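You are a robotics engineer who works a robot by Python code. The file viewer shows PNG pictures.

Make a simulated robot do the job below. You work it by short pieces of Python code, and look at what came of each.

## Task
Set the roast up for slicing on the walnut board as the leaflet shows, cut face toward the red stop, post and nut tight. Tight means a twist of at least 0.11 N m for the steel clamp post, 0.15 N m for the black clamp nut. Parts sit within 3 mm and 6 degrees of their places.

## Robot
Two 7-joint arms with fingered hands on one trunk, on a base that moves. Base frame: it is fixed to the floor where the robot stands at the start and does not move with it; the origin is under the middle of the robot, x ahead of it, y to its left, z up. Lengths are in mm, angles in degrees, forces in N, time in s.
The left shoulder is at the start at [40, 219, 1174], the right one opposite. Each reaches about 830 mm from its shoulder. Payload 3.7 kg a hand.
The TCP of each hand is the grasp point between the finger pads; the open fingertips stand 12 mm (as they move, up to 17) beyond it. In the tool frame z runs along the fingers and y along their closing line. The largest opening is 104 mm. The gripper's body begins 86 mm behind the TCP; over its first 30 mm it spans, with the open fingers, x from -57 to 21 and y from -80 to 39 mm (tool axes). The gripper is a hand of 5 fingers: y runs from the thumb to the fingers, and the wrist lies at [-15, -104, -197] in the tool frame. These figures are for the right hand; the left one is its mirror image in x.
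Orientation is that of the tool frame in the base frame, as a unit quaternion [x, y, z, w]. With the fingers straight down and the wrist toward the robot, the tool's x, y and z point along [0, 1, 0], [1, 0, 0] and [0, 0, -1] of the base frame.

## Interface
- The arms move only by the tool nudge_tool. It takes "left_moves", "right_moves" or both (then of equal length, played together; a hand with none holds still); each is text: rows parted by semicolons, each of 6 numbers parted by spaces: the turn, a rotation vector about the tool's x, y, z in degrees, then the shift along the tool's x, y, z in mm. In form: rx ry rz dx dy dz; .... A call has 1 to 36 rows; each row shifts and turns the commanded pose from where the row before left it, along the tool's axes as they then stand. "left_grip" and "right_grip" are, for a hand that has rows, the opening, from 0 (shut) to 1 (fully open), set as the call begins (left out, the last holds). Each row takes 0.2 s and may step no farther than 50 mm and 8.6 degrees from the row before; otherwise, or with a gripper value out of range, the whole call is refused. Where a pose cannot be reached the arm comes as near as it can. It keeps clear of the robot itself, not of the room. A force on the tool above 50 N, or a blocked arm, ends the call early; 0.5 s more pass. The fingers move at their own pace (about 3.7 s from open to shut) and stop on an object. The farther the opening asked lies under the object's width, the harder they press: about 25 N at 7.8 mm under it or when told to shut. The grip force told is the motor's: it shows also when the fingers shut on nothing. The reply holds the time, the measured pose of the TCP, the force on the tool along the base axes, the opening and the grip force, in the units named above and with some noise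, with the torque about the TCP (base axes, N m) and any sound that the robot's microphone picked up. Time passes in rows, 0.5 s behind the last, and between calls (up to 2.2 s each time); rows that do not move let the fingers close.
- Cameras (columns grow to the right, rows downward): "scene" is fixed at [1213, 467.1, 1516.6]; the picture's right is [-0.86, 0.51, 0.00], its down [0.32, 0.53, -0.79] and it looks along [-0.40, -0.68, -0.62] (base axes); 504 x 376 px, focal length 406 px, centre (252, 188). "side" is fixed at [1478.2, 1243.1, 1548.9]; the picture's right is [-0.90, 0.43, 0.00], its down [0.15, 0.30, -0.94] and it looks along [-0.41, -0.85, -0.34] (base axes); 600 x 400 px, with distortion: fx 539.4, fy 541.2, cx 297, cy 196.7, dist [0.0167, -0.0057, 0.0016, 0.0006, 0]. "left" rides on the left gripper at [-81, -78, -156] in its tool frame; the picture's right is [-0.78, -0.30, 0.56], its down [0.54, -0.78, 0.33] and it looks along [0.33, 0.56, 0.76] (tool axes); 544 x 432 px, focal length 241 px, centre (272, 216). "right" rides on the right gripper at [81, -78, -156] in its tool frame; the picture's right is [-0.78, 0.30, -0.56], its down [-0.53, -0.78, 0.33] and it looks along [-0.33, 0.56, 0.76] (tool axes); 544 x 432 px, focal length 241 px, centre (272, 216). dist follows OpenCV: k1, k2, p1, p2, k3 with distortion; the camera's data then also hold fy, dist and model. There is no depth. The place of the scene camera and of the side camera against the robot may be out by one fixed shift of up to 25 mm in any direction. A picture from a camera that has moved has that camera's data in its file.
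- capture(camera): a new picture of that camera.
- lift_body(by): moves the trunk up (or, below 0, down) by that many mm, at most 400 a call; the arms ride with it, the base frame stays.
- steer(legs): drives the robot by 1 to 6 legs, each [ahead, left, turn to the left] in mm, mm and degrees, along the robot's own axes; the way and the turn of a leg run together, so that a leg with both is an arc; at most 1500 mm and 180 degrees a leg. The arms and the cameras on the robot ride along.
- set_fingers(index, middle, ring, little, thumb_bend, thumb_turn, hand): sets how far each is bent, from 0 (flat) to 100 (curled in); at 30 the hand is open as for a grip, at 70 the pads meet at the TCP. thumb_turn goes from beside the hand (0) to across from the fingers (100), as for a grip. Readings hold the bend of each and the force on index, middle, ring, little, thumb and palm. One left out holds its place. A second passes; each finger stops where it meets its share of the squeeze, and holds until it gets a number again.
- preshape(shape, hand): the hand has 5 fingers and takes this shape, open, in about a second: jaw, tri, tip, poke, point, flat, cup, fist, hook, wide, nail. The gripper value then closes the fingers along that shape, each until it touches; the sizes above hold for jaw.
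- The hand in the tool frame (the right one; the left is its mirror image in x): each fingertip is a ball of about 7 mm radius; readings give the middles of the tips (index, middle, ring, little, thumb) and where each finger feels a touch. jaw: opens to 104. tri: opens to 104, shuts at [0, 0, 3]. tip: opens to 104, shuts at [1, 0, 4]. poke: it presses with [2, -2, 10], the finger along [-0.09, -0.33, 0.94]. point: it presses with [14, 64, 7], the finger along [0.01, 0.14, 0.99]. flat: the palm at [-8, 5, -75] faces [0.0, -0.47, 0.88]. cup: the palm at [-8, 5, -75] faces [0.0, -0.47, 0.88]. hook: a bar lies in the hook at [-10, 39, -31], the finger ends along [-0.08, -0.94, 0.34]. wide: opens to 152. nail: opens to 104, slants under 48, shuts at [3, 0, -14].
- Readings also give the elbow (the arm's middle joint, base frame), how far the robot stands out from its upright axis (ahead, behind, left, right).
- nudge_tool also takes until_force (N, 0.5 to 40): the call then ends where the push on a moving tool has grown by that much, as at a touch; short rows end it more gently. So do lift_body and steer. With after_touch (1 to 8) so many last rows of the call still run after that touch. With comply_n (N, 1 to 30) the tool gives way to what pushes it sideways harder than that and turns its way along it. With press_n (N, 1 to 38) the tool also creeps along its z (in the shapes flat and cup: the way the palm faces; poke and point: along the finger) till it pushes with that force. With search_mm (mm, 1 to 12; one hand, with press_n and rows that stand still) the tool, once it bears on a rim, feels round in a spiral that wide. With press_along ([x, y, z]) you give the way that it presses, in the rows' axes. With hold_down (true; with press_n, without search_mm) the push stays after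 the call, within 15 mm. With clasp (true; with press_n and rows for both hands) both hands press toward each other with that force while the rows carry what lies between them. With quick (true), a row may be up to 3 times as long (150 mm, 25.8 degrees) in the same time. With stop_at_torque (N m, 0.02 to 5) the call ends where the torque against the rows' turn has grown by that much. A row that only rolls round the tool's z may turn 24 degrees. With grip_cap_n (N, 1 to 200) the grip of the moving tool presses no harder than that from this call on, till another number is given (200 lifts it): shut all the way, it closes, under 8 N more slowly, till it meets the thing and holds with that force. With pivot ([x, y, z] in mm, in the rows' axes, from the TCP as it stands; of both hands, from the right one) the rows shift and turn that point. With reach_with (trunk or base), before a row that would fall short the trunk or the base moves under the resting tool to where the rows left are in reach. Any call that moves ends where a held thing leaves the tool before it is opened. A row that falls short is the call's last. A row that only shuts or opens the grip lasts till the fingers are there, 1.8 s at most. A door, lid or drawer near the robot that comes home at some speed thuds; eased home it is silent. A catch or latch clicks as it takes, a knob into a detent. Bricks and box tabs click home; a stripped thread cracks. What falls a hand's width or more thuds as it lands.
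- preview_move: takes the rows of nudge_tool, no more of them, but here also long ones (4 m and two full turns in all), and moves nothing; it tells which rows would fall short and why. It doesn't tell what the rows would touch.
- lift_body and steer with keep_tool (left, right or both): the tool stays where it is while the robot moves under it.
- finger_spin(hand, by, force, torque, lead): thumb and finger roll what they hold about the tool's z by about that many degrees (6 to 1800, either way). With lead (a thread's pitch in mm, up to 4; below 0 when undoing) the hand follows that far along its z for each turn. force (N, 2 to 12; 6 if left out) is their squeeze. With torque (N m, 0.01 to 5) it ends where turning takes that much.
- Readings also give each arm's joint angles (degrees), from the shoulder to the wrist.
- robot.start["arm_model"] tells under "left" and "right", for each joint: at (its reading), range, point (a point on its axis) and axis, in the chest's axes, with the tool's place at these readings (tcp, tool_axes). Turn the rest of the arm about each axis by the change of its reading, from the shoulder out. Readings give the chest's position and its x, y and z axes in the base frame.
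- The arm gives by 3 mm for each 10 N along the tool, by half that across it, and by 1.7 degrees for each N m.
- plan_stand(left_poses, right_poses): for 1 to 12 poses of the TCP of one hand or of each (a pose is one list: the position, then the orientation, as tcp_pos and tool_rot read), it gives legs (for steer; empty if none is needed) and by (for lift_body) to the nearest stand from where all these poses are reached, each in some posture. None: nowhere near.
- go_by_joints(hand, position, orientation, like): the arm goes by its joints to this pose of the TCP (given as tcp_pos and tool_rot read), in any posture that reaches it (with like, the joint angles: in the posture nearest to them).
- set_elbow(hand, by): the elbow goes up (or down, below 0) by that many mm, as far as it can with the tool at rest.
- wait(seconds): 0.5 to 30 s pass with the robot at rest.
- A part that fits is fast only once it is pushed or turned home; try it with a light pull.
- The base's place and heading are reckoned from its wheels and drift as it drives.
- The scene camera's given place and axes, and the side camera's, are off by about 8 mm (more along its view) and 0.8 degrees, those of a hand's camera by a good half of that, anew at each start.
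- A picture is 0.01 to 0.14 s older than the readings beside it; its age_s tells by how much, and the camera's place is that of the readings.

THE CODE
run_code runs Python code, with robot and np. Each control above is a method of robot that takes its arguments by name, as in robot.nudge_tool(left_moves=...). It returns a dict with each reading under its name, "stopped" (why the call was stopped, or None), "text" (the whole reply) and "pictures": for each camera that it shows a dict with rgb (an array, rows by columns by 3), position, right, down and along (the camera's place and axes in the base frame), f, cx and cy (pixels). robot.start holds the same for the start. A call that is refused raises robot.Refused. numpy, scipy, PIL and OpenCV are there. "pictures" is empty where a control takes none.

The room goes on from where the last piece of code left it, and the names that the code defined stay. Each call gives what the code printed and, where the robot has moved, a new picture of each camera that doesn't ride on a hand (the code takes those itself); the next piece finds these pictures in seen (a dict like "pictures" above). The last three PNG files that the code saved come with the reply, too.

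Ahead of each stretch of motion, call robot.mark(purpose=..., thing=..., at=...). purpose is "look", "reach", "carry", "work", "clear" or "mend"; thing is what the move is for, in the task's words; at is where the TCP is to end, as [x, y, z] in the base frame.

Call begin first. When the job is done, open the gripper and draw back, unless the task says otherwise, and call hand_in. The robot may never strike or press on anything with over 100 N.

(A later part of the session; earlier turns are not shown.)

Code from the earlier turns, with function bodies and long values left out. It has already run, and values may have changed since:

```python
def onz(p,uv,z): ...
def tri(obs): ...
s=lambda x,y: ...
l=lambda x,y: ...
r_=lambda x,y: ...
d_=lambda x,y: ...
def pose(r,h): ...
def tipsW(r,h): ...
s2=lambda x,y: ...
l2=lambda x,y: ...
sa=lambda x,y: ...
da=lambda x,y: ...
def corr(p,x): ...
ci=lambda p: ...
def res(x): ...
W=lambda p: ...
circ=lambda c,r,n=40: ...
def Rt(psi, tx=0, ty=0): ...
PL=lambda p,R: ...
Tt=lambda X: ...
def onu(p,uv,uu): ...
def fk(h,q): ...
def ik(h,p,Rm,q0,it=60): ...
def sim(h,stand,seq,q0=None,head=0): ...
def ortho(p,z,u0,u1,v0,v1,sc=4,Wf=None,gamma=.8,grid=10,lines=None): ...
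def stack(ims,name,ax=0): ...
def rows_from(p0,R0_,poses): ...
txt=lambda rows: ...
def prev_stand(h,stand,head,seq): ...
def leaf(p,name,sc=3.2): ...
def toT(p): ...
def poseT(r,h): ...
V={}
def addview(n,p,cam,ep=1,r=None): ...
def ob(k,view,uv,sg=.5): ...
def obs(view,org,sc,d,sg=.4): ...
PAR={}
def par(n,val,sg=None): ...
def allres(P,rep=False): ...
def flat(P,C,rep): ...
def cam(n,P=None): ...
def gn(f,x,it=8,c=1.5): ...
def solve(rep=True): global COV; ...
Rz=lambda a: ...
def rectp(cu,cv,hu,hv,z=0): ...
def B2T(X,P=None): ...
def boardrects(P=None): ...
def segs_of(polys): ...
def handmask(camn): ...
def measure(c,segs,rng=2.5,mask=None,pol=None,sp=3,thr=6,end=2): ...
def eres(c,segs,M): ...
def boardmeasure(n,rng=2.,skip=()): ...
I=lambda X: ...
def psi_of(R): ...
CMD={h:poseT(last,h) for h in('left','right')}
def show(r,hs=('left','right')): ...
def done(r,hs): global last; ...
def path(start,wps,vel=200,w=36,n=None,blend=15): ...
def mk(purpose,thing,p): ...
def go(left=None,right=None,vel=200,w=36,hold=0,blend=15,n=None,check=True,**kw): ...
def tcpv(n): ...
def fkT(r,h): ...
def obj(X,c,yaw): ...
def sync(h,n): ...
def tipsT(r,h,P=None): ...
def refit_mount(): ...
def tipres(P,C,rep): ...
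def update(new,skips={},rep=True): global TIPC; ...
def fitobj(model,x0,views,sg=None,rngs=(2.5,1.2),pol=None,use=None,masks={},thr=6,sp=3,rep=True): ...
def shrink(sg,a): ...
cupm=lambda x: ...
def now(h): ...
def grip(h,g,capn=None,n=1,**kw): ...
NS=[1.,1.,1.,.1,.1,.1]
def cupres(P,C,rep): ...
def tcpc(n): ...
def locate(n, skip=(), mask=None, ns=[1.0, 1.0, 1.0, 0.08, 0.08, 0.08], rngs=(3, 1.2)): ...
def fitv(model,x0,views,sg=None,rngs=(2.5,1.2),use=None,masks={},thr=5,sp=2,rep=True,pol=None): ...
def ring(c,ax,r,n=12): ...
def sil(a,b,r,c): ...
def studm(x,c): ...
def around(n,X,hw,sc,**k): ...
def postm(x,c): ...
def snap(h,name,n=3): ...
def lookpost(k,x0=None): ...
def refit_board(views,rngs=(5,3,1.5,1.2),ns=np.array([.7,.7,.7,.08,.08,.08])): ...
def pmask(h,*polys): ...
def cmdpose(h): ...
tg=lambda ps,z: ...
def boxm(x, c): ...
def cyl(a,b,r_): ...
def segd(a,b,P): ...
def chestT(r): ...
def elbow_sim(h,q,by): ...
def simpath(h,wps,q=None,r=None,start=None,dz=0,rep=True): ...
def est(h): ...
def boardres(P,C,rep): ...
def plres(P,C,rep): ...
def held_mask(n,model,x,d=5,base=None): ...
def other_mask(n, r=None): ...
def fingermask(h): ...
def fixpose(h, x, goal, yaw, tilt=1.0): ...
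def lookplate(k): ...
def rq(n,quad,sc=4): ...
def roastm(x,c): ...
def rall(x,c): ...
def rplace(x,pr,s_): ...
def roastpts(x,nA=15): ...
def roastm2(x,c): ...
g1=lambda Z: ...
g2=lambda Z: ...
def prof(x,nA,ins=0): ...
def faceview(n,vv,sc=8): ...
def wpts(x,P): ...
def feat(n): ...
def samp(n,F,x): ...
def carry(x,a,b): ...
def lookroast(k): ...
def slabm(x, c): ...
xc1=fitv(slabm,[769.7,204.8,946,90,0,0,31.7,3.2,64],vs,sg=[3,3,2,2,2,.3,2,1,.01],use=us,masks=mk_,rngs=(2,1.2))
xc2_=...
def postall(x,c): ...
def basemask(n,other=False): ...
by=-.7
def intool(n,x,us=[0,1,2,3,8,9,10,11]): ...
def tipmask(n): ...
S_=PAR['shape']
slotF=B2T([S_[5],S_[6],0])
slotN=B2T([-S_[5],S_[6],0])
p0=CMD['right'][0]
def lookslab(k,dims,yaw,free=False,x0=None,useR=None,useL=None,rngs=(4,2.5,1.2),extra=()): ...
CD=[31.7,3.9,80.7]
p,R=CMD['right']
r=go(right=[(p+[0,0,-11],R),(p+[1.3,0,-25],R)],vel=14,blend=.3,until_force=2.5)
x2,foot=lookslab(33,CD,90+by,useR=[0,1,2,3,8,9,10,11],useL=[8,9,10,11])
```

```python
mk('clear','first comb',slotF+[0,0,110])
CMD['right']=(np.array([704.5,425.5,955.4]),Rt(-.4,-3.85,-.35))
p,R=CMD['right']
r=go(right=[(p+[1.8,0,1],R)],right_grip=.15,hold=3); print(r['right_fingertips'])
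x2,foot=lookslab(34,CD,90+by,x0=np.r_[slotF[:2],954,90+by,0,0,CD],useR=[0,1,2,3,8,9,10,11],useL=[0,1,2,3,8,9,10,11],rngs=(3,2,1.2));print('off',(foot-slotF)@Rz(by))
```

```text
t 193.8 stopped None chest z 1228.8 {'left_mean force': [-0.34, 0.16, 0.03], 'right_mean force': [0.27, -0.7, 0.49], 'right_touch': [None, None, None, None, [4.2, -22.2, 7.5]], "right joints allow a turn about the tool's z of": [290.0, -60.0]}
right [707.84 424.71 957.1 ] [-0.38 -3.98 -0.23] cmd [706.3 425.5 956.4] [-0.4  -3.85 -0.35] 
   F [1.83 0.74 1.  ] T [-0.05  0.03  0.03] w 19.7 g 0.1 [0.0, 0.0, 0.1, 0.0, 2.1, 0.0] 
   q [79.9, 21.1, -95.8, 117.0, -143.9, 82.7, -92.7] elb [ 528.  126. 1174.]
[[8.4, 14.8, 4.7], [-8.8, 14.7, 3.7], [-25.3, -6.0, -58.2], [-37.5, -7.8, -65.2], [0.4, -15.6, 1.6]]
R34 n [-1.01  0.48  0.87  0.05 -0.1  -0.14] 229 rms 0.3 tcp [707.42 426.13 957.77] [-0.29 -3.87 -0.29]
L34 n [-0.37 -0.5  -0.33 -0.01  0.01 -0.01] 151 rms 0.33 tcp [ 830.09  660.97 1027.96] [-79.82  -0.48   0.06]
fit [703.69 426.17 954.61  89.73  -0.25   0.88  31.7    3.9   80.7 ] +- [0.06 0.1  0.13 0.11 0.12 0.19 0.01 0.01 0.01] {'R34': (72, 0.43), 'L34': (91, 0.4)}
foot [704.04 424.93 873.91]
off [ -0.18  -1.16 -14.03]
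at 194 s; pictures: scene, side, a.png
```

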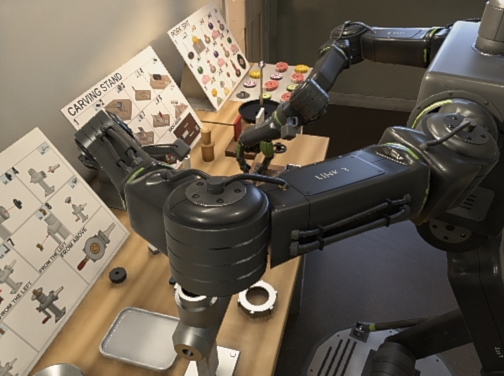

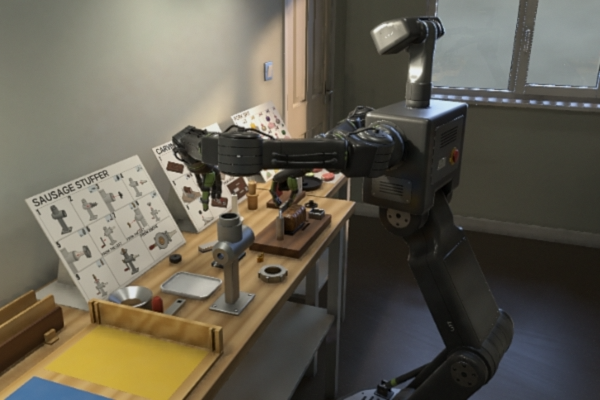

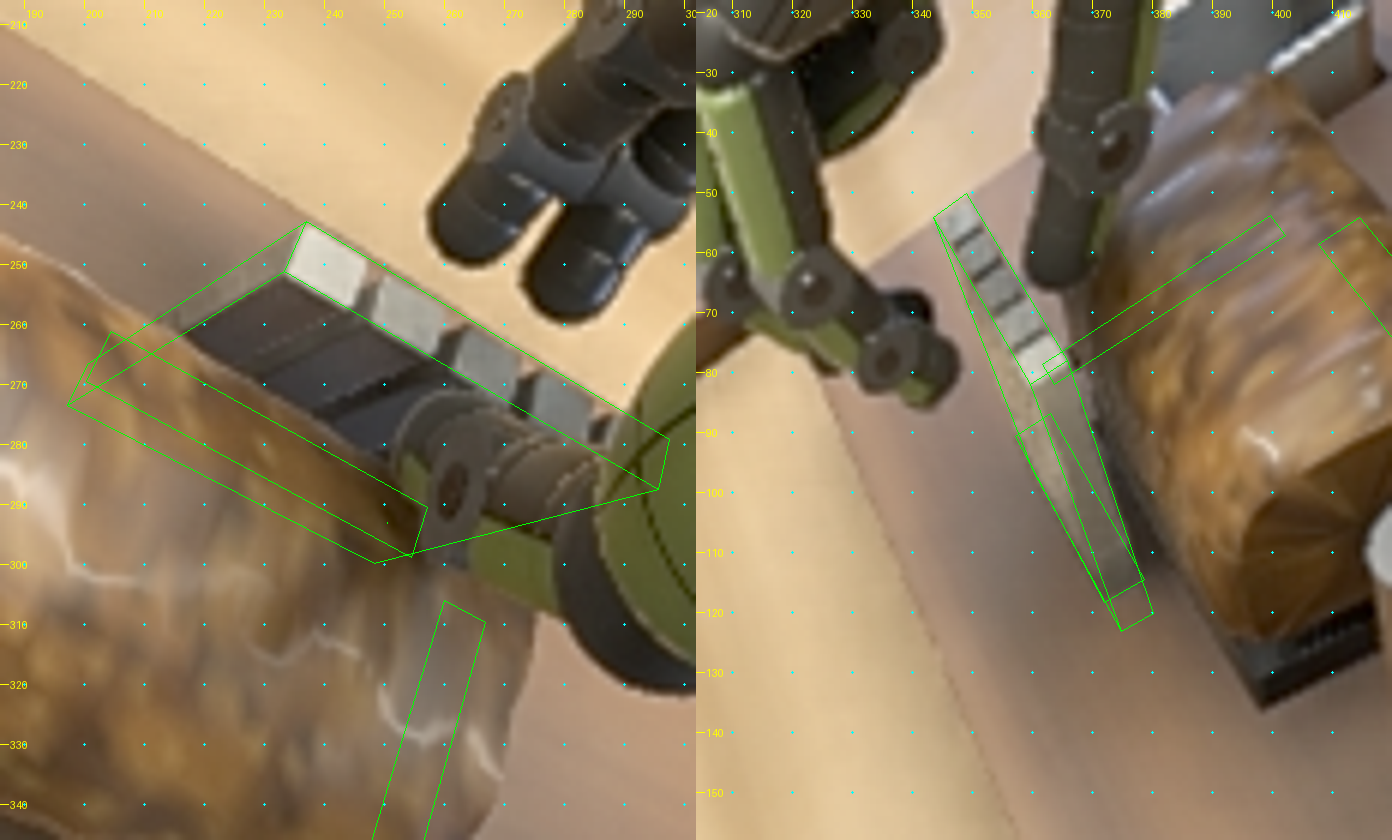

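```python
mk('reach','second comb',[771,119.5,942.5])
p,R=CMD['right'];xc2_[3]=90.3;xc2_[:2]=[770.1,119.5];xc2_[5]=0
wr=[(p+[0,0,45],R),([768,135,1000],Rt(.3)),([771,119.5,985],Rt(.3)),([771,119.5,943],Rt(.3))]
simpath('right',wr)
r=go(right=wr[:3]+[([771,119.5,965],Rt(.3))],right_grip=.24,vel=180,blend=10)
snap('right','R35');par('n_R35',np.zeros(6),NS);x2=intool('R35',xc2_)
around('R35',x2[:3]-[0,0,15],65,8,lines=slabm(x2,cam('R35')),gamma=.7).save('a.png')
```

```text
[ 706.  426. 1001.] e 0.0 [  84.   22.  -92.  119. -137.   85.  -94.] elb [ 534.  124. 1199.] axis dist upper/fore/hand/cam [664. 418. 386. 313.] jm 20
[ 768  135 1000] e 0.2 [  86.   56.  -91.   97. -112.   54. -146.] elb [ 395.    3. 1218.] axis dist upper/fore/hand/cam [668. 445. 401. 339.] jm 25
[771. 120. 985.] e 0.0 [  85.   56.  -91.   94. -112.   51. -149.] elb [ 393.    2. 1212.] axis dist upper/fore/hand/cam [668. 711. 682. 610.] jm 23
[771. 120. 943.] e 0.0 [  80.   55.  -93.   92. -115.   46. -147.] elb [ 396.    5. 1197.] axis dist upper/fore/hand/cam [668. 716. 698. 616.] jm 23
t 197.2 stopped None chest z 1228.8 {"right joints allow a turn about the tool's z of": [150.0, -10.0]}
right [770.84 119.26 968.8 ] [ 0.34 -0.11 -0.04] cmd [771.  119.5 965. ] [0.3 0.  0. ] 
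   F [-0.14 -0.14  1.1 ] T [ 0.02 -0.01 -0.03] w 25.1 g 0.1 [0.0, 0.0, 0.1, 0.0, 0.0, 0.0] 
   q [82.2, 55.2, -90.3, 94.1, -114.2, 50.8, -147.4] elb [ 392.    1. 1201.]
fit [771.24 117.97 944.52  89.76   0.18   0.05  32.51   3.99  64.  ] +- [0.43 0.3  0.97 0.21 0.26 0.22 0.01 0.01 0.01] {'R35': (79, 0.24)}
in tool [-1.08 -0.77 24.8 ] yaw -0.4447373622085584
at 197 s; pictures: scene, side, a.png
```

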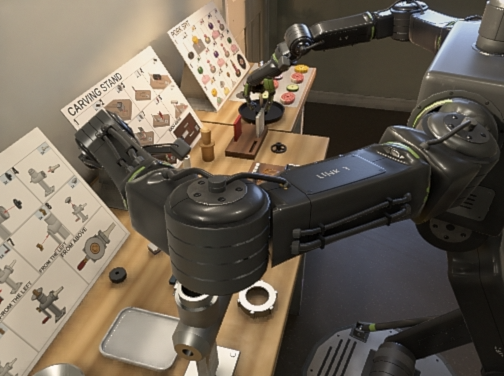

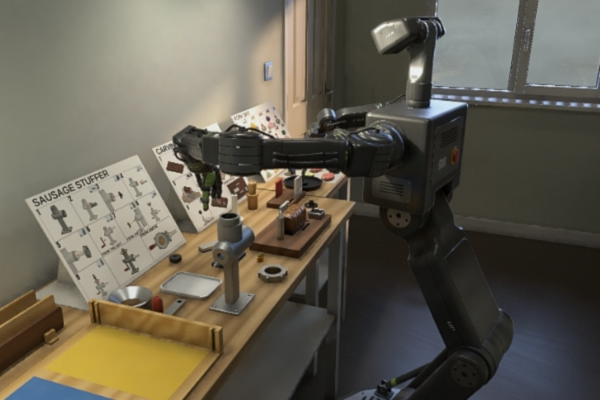

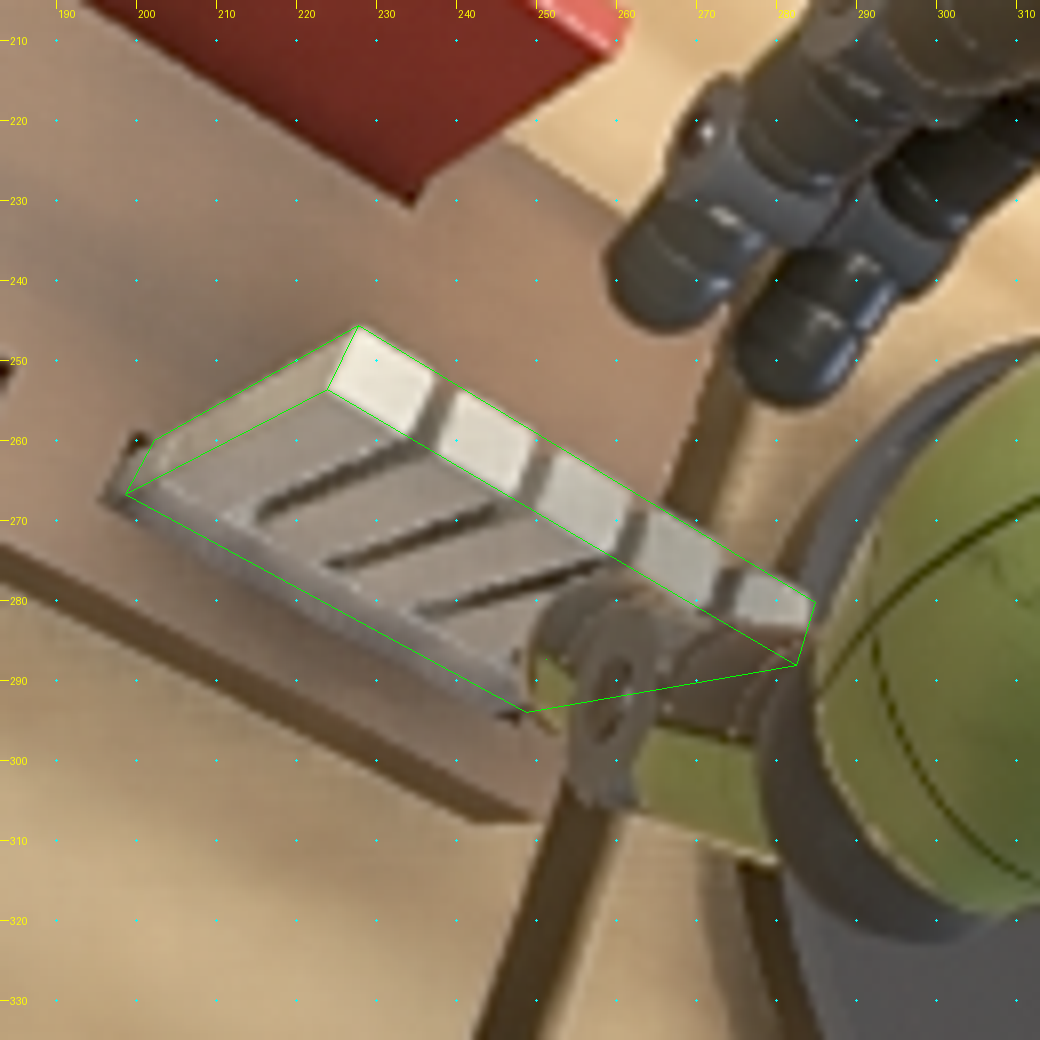

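```python
r=go(right=[(CMD['right'][0]+[0,-.3,-25.5],Rt(0))],right_grip=.19,vel=55)
snap('right','R36');par('n_R36',np.zeros(6),NS);x2=intool('R36',xc2_)
p,R=tcpc('R36');d=x2[:3]-R.apply([-.6,-.6,-2.3])-p;print(d)
assert np.linalg.norm(d)<4
r=go(right=[(CMD['right'][0]+.8*d,Rt(0))],right_grip=0,grip_cap_n=12,hold=5); print(r['right_fingertips'])
snap('right','R37');par('n_R37',np.zeros(6),NS);x2=intool('R37',xc2_)
around('R37',x2[:3]-[0,0,15],65,6,lines=slabm(x2,cam('R37')),gamma=.7).save('a.png')
p0=CMD['right'][0]
wr=[(p0+[0,0,55],Rt(0)),([640,290,1020],Rt(0,-2)),(slotN+[-12,-10,130],Rt(by,-3)),(slotN+[-6,0,92],Rt(by,-3))]
simpath('right',wr+[(slotN+[0,0,65],Rt(by,-3))])
```

```text
t 198.5 stopped None chest z 1228.8 {"right joints allow a turn about the tool's z of": [150.0, -10.0]}
right [771.97 119.57 941.9 ] [ 0.34  0.04 -0.11] cmd [771.  119.2 939.5] [0. 0. 0.] 
   F [ 0.15 -0.42  0.6 ] T [ 0.01 -0.02  0.01] w 19.9 g 0.0 [0.0, 0.0, 0.1, 0.0, 0.0, 0.1] 
   q [79.3, 54.5, -91.1, 92.4, -116.4, 47.7, -146.9] elb [ 392.    1. 1190.]
fit [768.27 118.96 944.39  90.76  -0.47  -0.57  32.51   3.99  64.  ] +- [0.45 0.32 0.93 0.23 0.33 0.25 0.01 0.01 0.01] {'R36': (86, 0.33)}
in tool [ 0.51 -4.7  -2.53] yaw 0.49132068379775545
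[-4.11  1.09  0.23]
Traceback (most recent call last):
  File "code75", line 5, in <module>
    assert np.linalg.norm(d)<4
           ^^^^^^^^^^^^^^^^^^^
AssertionError
at 199 s; pictures: scene, side
```

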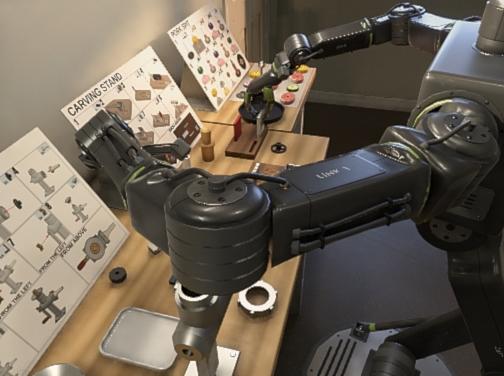

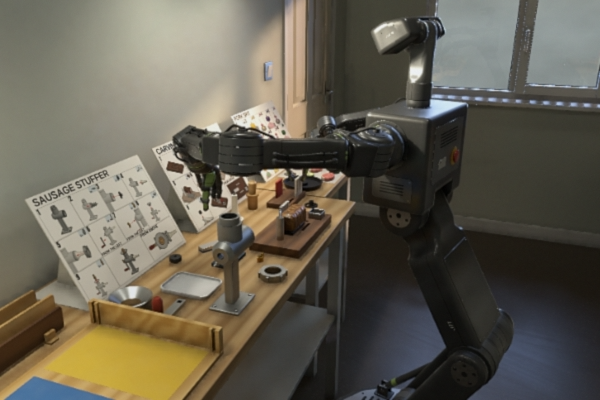

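```python
stack([around('R36',x2[:3]-[0,0,15],55,7,lines=slabm(x2,cam('R36')),gamma=.7),around('R29',xc1[:3]-[0,0,15],55,7,gamma=.7)],'a.png',1);print(tcpv('R36')[0])
```

```text
[772.98 118.47 941.87]
at 199 s; pictures: a.png
```

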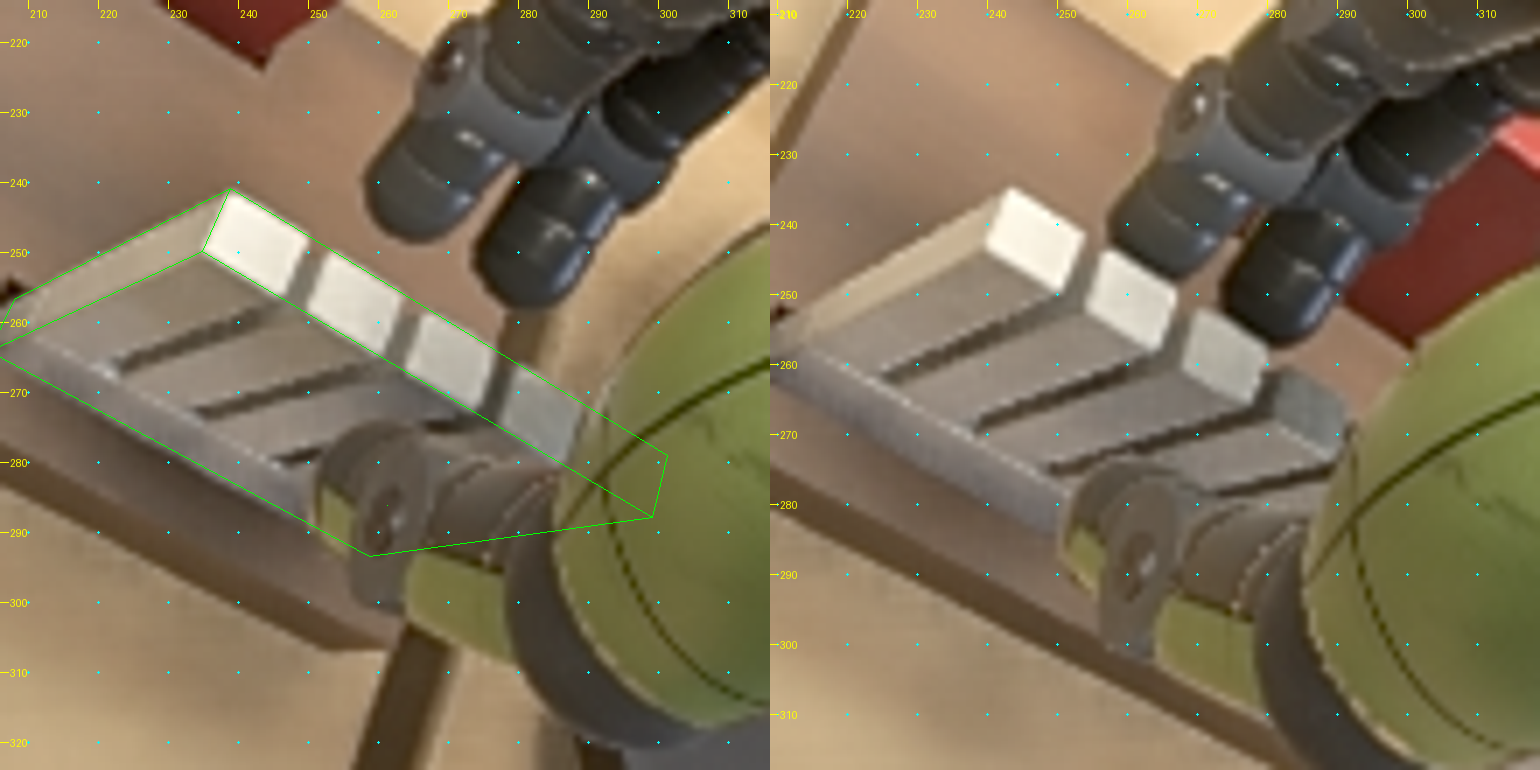

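```python
r=go(right=[(CMD['right'][0]+[-3.6,.9,.1],Rt(0))],right_grip=0,grip_cap_n=12,hold=5); print(r['right_fingertips'])
snap('right','R37');par('n_R37',np.zeros(6),NS);x2=intool('R37',xc2_)
around('R37',x2[:3]-[0,0,15],65,6,lines=slabm(x2,cam('R37')),gamma=.7).save('a.png')
p0=CMD['right'][0]
wr=[(p0+[0,0,55],Rt(0)),([640,290,1020],Rt(0,-2)),(slotN+[-10,-10,120],Rt(by,-3)),(slotN+[-4,0,92],Rt(by,-3))]
simpath('right',wr+[(slotN+[0,0,65],Rt(by,-3))])
```

```text
t 200.2 stopped None chest z 1228.8 {'left_mean force': [-0.01, -0.38, 0.02], 'right_mean force': [0.04, 0.2, 0.46], 'right_touch': [[8.1, 4.0, 3.9], [-8.7, 4.4, 3.5], None, None, [0.1, -4.5, 3.6]], "right joints allow a turn about the tool's z of": [150.0, -10.0]}
right [769.52 118.32 941.1 ] [ 0.34 -0.11 -0.04] cmd [767.4 120.1 939.6] [0. 0. 0.] 
   F [-0.14  0.14  1.  ] T [ 0.    0.   -0.03] w 4.8 g 11.8 [6.1, 4.5, 0.0, 0.1, 10.5, 0.0] 
   q [79.2, 55.0, -91.1, 93.3, -116.8, 47.7, -146.3] elb [ 394.    2. 1189.]
[[7.8, 8.6, 4.5], [-9.0, 8.4, 2.7], [-24.1, -7.4, -60.1], [-35.6, -6.7, -66.6], [0.0, -9.0, 2.8]]
fit [770.1  118.1  944.84  91.13   0.6    0.78  32.51   3.99  64.  ] +- [0.48 0.32 0.91 0.24 0.3  0.23 0.01 0.01 0.01] {'R37': (83, 0.36)}
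in tool [-0.31  0.73 -3.06] yaw 0.8549109906604111
[767. 120. 995.] e 0.0 [  84.   56.  -89.   95. -112.   54. -148.] elb [ 390.   -0. 1211.] axis dist upper/fore/hand/cam [670. 714. 696. 614.] jm 24
[ 640  290 1020] e 0.2 [  85.   53.  -89.  136. -131.   77. -106.] elb [ 407.    8. 1214.] axis dist upper/fore/hand/cam [670. 578. 522. 470.] jm 8
[ 620.  417. 1008.] e 0.0 [  83.   24.  -91.  136. -137.   97.  -85.] elb [ 524.  111. 1193.] axis dist upper/fore/hand/cam [669. 462. 395. 354.] jm 6
[626. 427. 980.] e 0.0 [  80.   22.  -95.  133. -142.   95.  -84.] elb [ 528.  121. 1176.] axis dist upper/fore/hand/cam [667. 442. 385. 334.] jm 8
[630. 427. 953.] e 0.0 [  77.   22.  -98.  131. -147.   92.  -84.] elb [ 524.  121. 1162.] axis dist upper/fore/hand/cam [667. 433. 385. 326.] jm 11
at 200 s; pictures: scene, side, a.png
```

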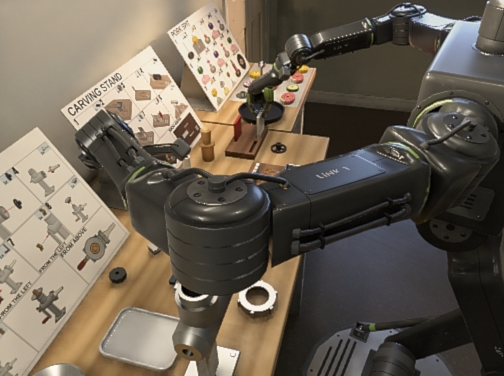

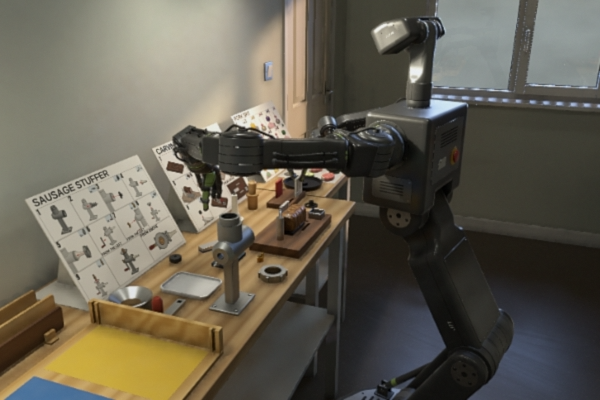

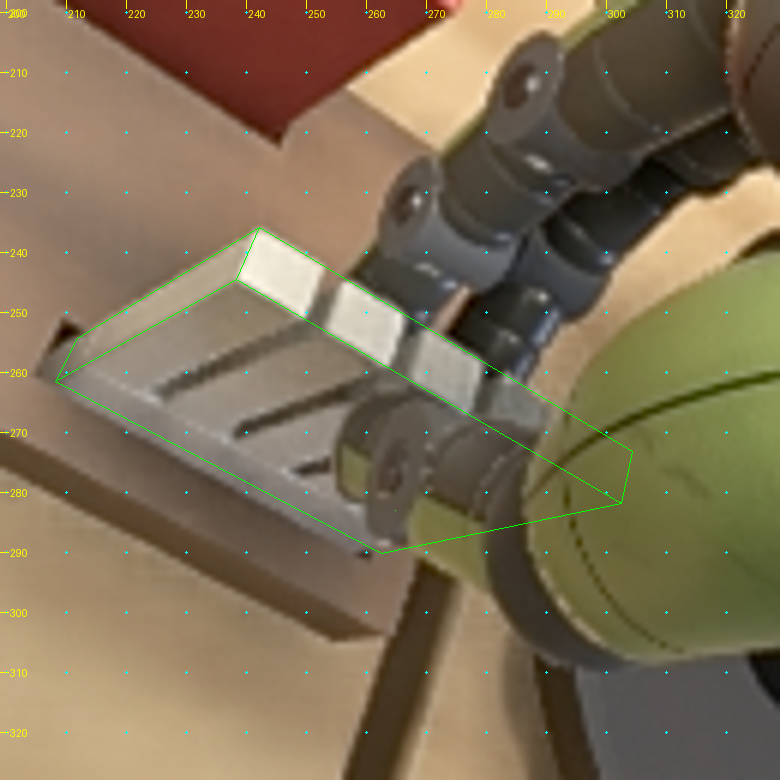

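```python
mk('carry','second comb',slotN+[0,0,67])
wr=[(p0+[0,0,55],Rt(0)),([635,290,1020],Rt(0,-1)),(slotN+[-10,-10,120],Rt(by,-1.5)),(slotN+[-5,0,89],Rt(by,-1.5))]
r=go(right=wr,vel=125,blend=8); print(r['right_fingertips'])
_bm=basemask
comb1=np.r_[slotF[:2],954,90+by,0,0,CD]
def basemask(n,other=False): return held_mask(n,slabm,comb1,3,base=_bm(n,other))
x2,foot=lookslab(38,CD,90+by,useL=[8,9,10,11]);print('off',(foot-slotN)@Rz(by))
```

```text
t 205.1 stopped None chest z 1228.7 {'right_touch': [[8.4, 3.7, 3.7], [-10.1, 4.8, 3.6], None, None, [-0.3, -4.2, 3.2]], "right joints allow a turn about the tool's z of": [280.0, -60.0]}
right [624.43 426.53 980.6 ] [-0.43 -1.19 -0.11] cmd [624.87 427.   976.94] [-0.7 -1.5  0. ] 
   F [ 0.01 -0.42 -0.7 ] T [-0.05 -0.01  0.03] w 4.8 g 11.9 [5.8, 5.0, 0.0, 0.1, 10.8, 0.1] 
   q [82.1, 22.4, -95.3, 132.8, -139.2, 93.6, -83.6] elb [ 529.  118. 1187.]
[[7.8, 8.6, 4.5], [-9.0, 8.4, 2.7], [-24.7, -3.3, -64.8], [-36.9, -5.6, -71.0], [0.0, -9.0, 2.8]]
R38 n [ 0.18 -0.31  0.38  0.03 -0.   -0.07] 171 rms 0.13 tcp [624.69 425.73 980.2 ] [-0.43 -1.37 -0.09]
L38 n [-0.58 -0.33 -0.56  0.03  0.   -0.  ] 157 rms 0.34 tcp [ 830.11  661.24 1028.24] [-79.83  -0.52   0.07]
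fit [624.58 426.75 984.9   91.01  -0.18   1.54  31.7    3.89  80.7 ] +- [0.09 0.09 0.16 0.1  0.07 0.12 0.01 0.01 0.01] {'R38': (118, 0.38), 'L38': (72, 0.33)}
foot [624.83 424.57 904.2 ]
off [-5.01 -2.49 16.26]
at 205 s; pictures: scene, side, a.png
```

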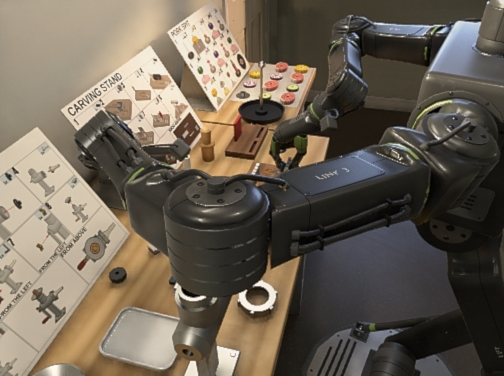

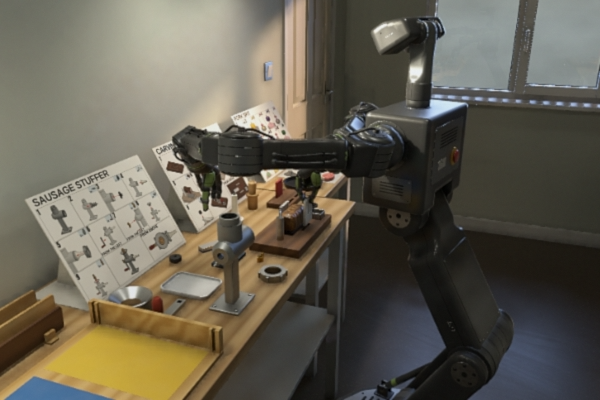

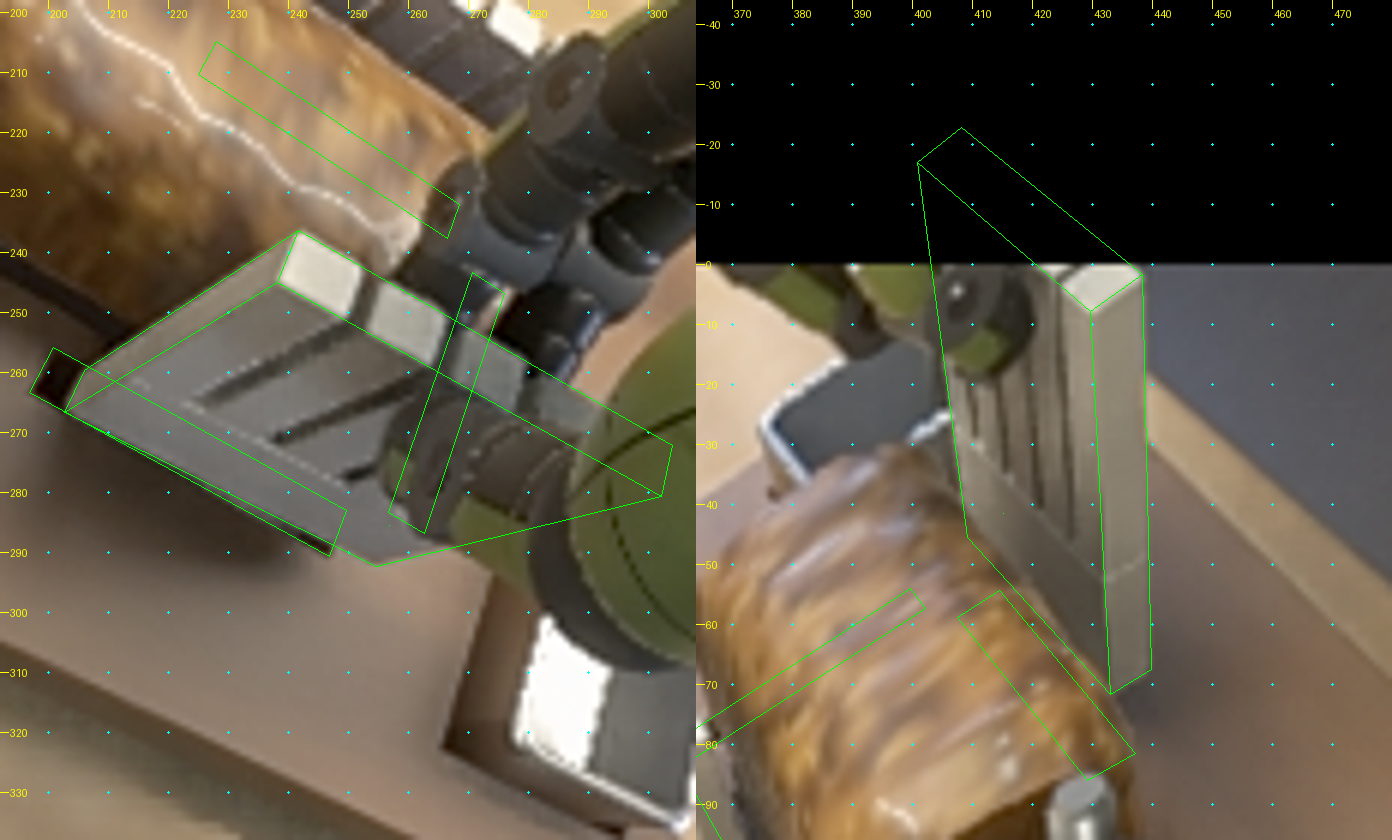

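```python
x0=x2.copy();x0[5]=0;x0[2]-=1.5
x2,foot=lookslab(38,CD,90+by,True,x0=x0,useL=range(12),rngs=(2,1.2));print('off',(foot-slotN)@Rz(by))
p,R=fixpose('right',np.r_[foot,x2[3:6]],slotN+[0,0,4],90+by,tilt=.6);print(p,psi_of(R))
r=go(right=[(p,R)],vel=30,w=10)
x2,foot=lookslab(39,x2[6:],90+by,useL=[0,1,2,3,8,9,10,11],rngs=(3,2,1.2));print('off',(foot-slotN)@Rz(by))
around('R39',foot+[0,10,0],(45,35),14,lines=list(slabm(x2,cam('R39')))+boardrects()[2:5],gamma=.6).save('b.png')
```

```text
R38 n [ 0.18 -0.31  0.38  0.03 -0.   -0.07] 171 rms 0.13 tcp [624.69 425.73 980.2 ] [-0.43 -1.37 -0.09]
L38 n [-0.58 -0.33 -0.57  0.03  0.01 -0.  ] 159 rms 0.33 tcp [ 830.11  661.24 1028.25] [-79.83  -0.52   0.06]
fit [624.71 426.83 984.78  91.06   0.     1.56  31.69   3.79  80.66] +- [0.08 0.16 0.14 0.1  0.07 0.12 0.14 0.04 0.25] {'R38': (117, 0.34), 'L38': (96, 0.35)}
foot [624.71 424.63 904.12]
off [-5.13 -2.43 16.18]
[630.07 428.17 964.79] [-2.48 -1.49  0.94]
t 206.4 stopped None chest z 1228.7 {'right_touch': [[7.5, 4.2, 4.2], [-10.5, 4.7, 2.7], None, None, [0.2, -4.4, 2.8]], "right joints allow a turn about the tool's z of": [280.0, -70.0]}
right [629.23 427.04 967.8 ] [-2.4  -1.3   0.85] cmd [630.07 428.17 964.79] [-2.48 -1.49  0.94] 
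   F [ 0.69  0.72 -0.9 ] T [ 0.01  0.   -0.03] w 4.8 g 12.4 [5.9, 5.2, 0.1, 0.0, 10.7, 0.0] 
   q [80.4, 21.7, -96.4, 130.8, -141.3, 93.1, -82.0] elb [ 525.  121. 1176.]
R39 n [-0.34  0.77  0.22  0.03 -0.03 -0.21] 185 rms 0.19 tcp [630.62 428.24 967.59] [-2.38 -1.17  0.83]
L39 n [-0.61 -0.35 -0.49  0.02  0.   -0.  ] 161 rms 0.33 tcp [ 830.11  661.24 1028.33] [-79.83  -0.52   0.07]
fit [630.64 429.27 972.34  89.03   0.31   0.77  31.69   3.79  80.66] +- [0.05 0.08 0.09 0.09 0.06 0.11 0.01 0.01 0.01] {'R39': (117, 0.29), 'L39': (84, 0.48)}
foot [630.2  428.19 891.69]
off [0.31 1.19 3.75]
at 206 s; pictures: scene, side, a.png, b.png
```

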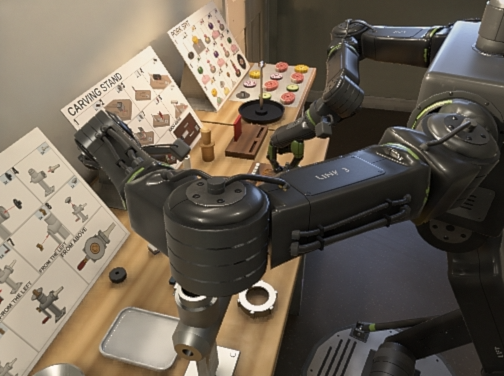

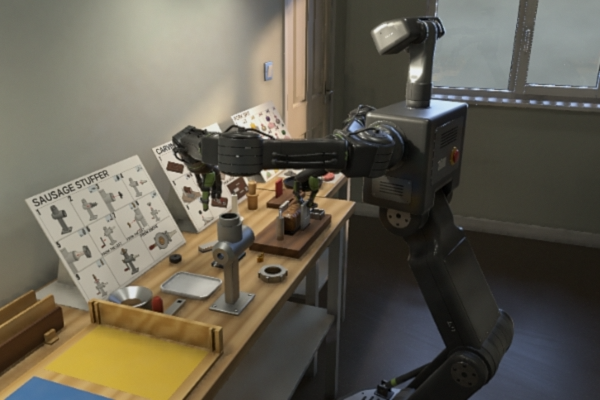

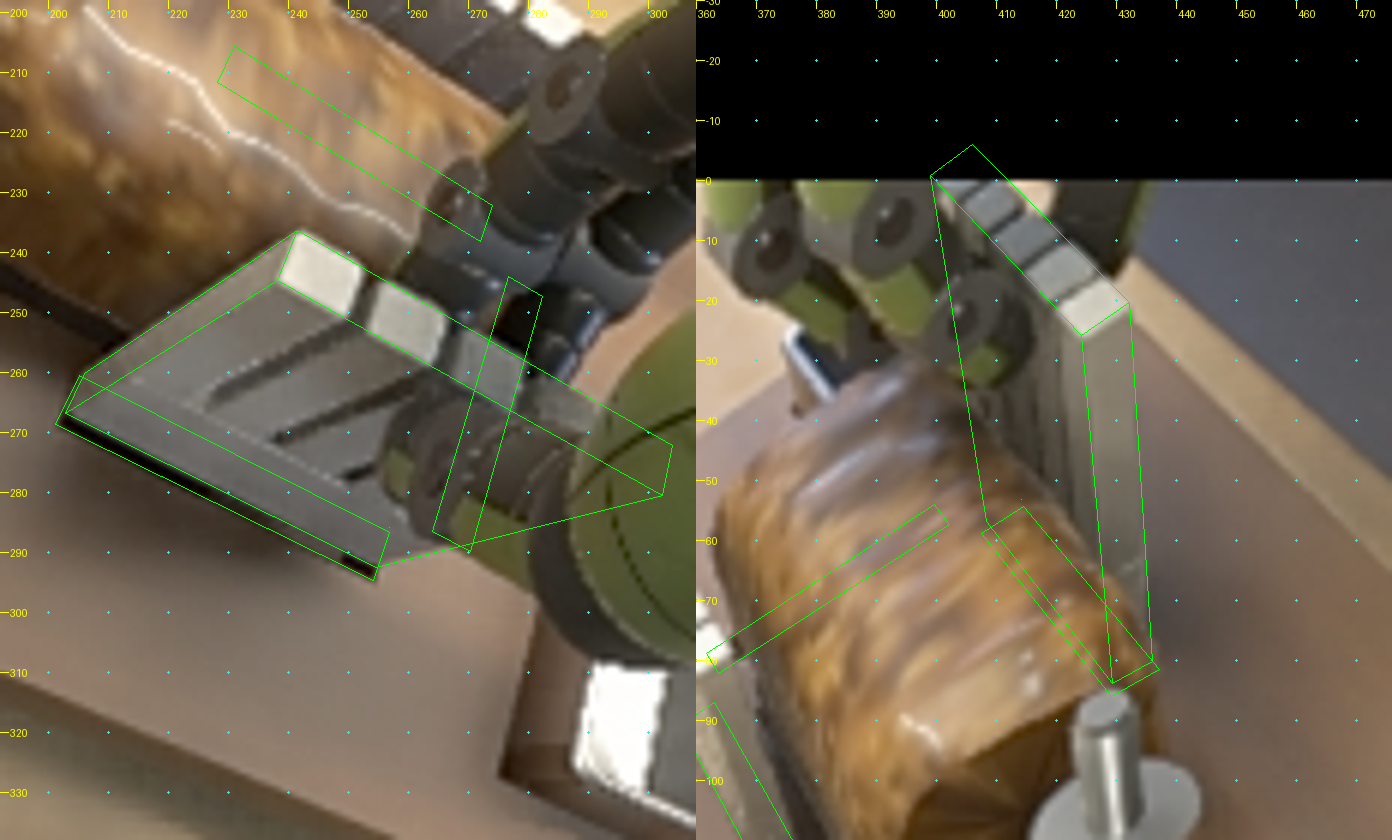

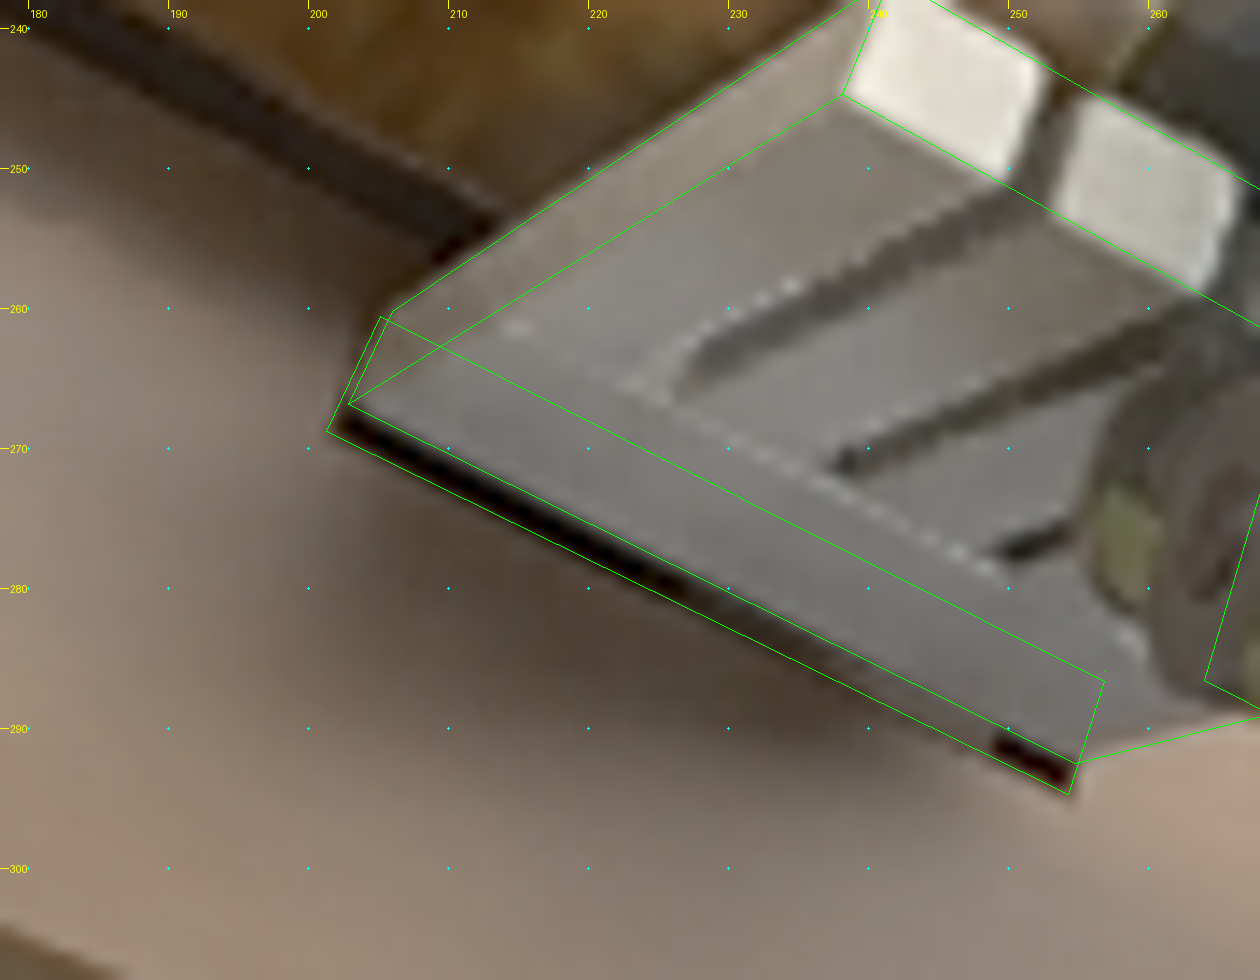

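```python
p,R=CMD['right']
r=go(right=[(p+[-.2,-.9,-.5],R),(p+[-.2,-.9,-7],R),(p+[-.4,-1.4,-18],R)],vel=11,blend=.2,until_force=2.5); print(r['right_fingertips'])
xx=x2.copy();xx[2]-=967.7-est('right')[0][2];xx[1]-=1
x2,foot=lookslab(40,CD,90+by,x0=xx,useR=[0,1,2,3,8,9,10,11],useL=[0,1,2,3,8,9,10,11],rngs=(3,2,1.2));print('off',(foot-slotN)@Rz(by))
```

```text
t 208.4 stopped stopped in row 8 (right hand): the force on the tool changed by as much as was asked; the commanded pose now lies on the row's line, as far along as the tool got chest z 1228.7 {'right_touch': [[7.6, 3.1, 4.4], [-10.2, 5.9, 3.7], None, None, [0.1, -3.9, 2.6]], "right joints allow a turn about the tool's z of": [280.0, -70.0], 'stopped in row 8 (right hand)': "the force on the tool changed by as much as was asked; the commanded pose now lies on the row's line, as far along as the tool got"}
right [630.08 426.92 957.5 ] [-2.4  -1.3   0.85] cmd [629.67 426.77 946.79] [-2.48 -1.49  0.94] 
   F [-0.84 -0.72  0.4 ] T [ 0.04  0.01 -0.03] w 4.9 g 11.6 [5.7, 6.7, 0.0, 0.1, 11.4, 0.1] 
   q [79.5, 21.9, -97.7, 130.3, -143.0, 92.2, -81.9] elb [ 527.  121. 1170.]
[[7.8, 8.6, 4.5], [-9.0, 8.4, 2.7], [-24.7, -3.3, -64.8], [-36.9, -5.6, -71.0], [0.0, -9.0, 2.8]]
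R40 n [-0.47 -0.07  0.6   0.04 -0.03 -0.11] 190 rms 0.17 tcp [631.25 427.23 957.62] [-2.49 -1.25  0.84]
L40 n [-0.59 -0.31 -0.47  0.02  0.   -0.  ] 159 rms 0.33 tcp [ 830.12  661.07 1028.14] [-79.84  -0.51   0.06]
fit [631.41 428.3  962.26  88.68   1.41   1.3   31.69   3.8   80.66] +- [0.04 0.08 0.09 0.09 0.09 0.12 0.01 0.01 0.01] {'R40': (89, 0.32), 'L40': (94, 0.45)}
foot [629.43 426.47 881.61]
off [-0.44 -0.53 -6.33]
at 208 s; pictures: scene, side, a.png
```

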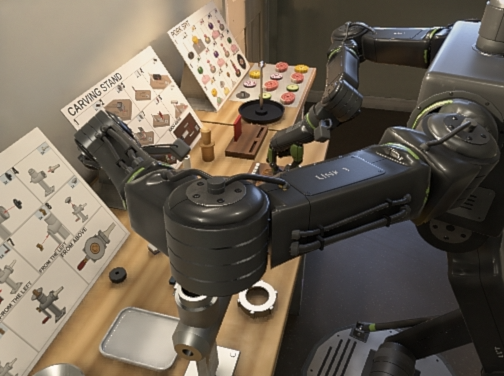

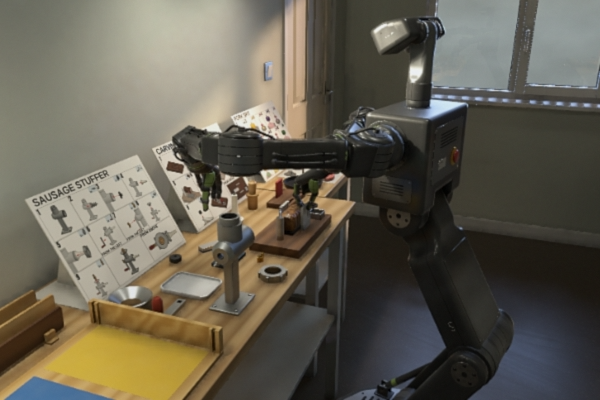

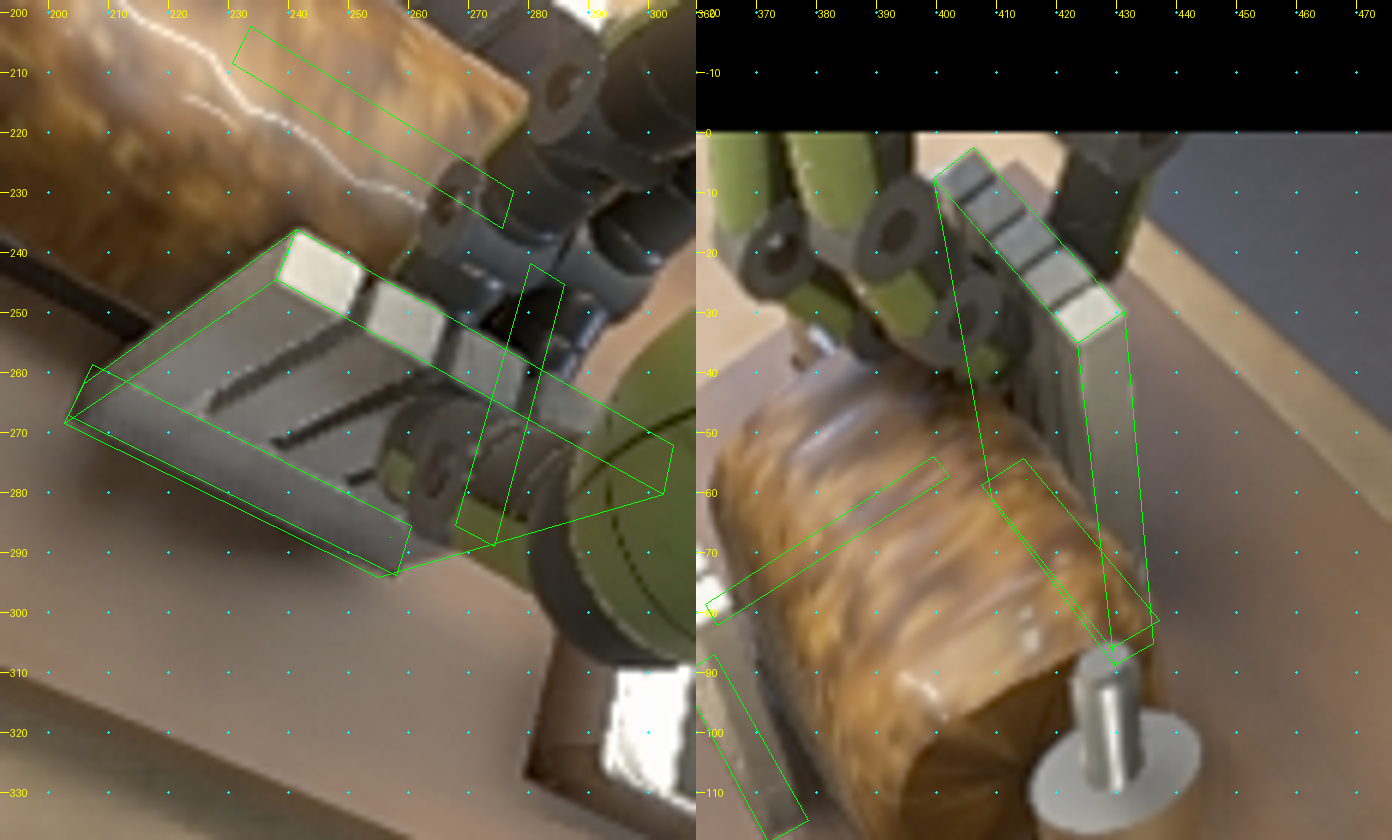

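```python
mk('clear','second comb',slotN+[0,0,115])
CMD['right']=(np.array([630.5,427,957.5]),Rt(-2.45,-1.3,.85))
p,R=CMD['right']
r=go(right=[(p+[-2,0,0],R)],right_grip=.15,hold=3); print(r['right_fingertips'])
x2,foot=lookslab(41,CD,90+by,x0=np.r_[slotN[:2],954,90+by,0,0,CD],useR=[0,1,2,3,8,9,10,11],useL=[0,1,2,3,8,9,10,11],rngs=(3,2,1.2));print('off',(foot-slotN)@Rz(by))
```

```text
t 209.7 stopped None chest z 1228.7 {'left_mean force': [0.11, -0.2, 0.16], 'right_mean force': [-0.45, 0.5, 0.95], 'right_touch': [[4.9, 18.0, 10.1], [-10.8, 19.1, 8.0], None, None, None], "right joints allow a turn about the tool's z of": [280.0, -70.0]}
right [628.52 427.45 957.4 ] [-2.4  -1.2   0.89] cmd [628.5 427.  957.5] [-2.45 -1.3   0.85] 
   F [-0.92 -0.09  0.3 ] T [-0.01 -0.01 -0.03] w 14.6 g 0.0 [0.7, 0.6, 0.0, 0.0, 0.0, 0.1] 
   q [79.5, 21.9, -97.7, 130.7, -143.1, 92.5, -81.6] elb [ 527.  121. 1170.]
[[8.7, 14.3, 4.5], [-9.1, 14.5, 2.9], [-24.7, -3.3, -64.8], [-36.9, -5.6, -71.0], [-0.2, -14.4, 2.8]]
R41 n [-1.07  0.33 -0.06  0.02 -0.04 -0.04] 185 rms 0.11 tcp [628.81 427.53 958.13] [-2.43 -1.22  0.83]
L41 n [-0.57 -0.35 -0.5   0.03  0.   -0.  ] 158 rms 0.33 tcp [ 830.08  661.27 1028.32] [-79.82  -0.52   0.07]
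fit [630.07 426.66 954.01  89.07   0.37   0.47  31.7    3.9   80.7 ] +- [0.04 0.08 0.08 0.09 0.09 0.12 0.01 0.01 0.01] {'R41': (91, 0.32), 'L41': (108, 0.45)}
foot [629.55 426.   873.31]
off [ -0.31  -1.   -14.63]
at 210 s; pictures: scene, side, a.png
```

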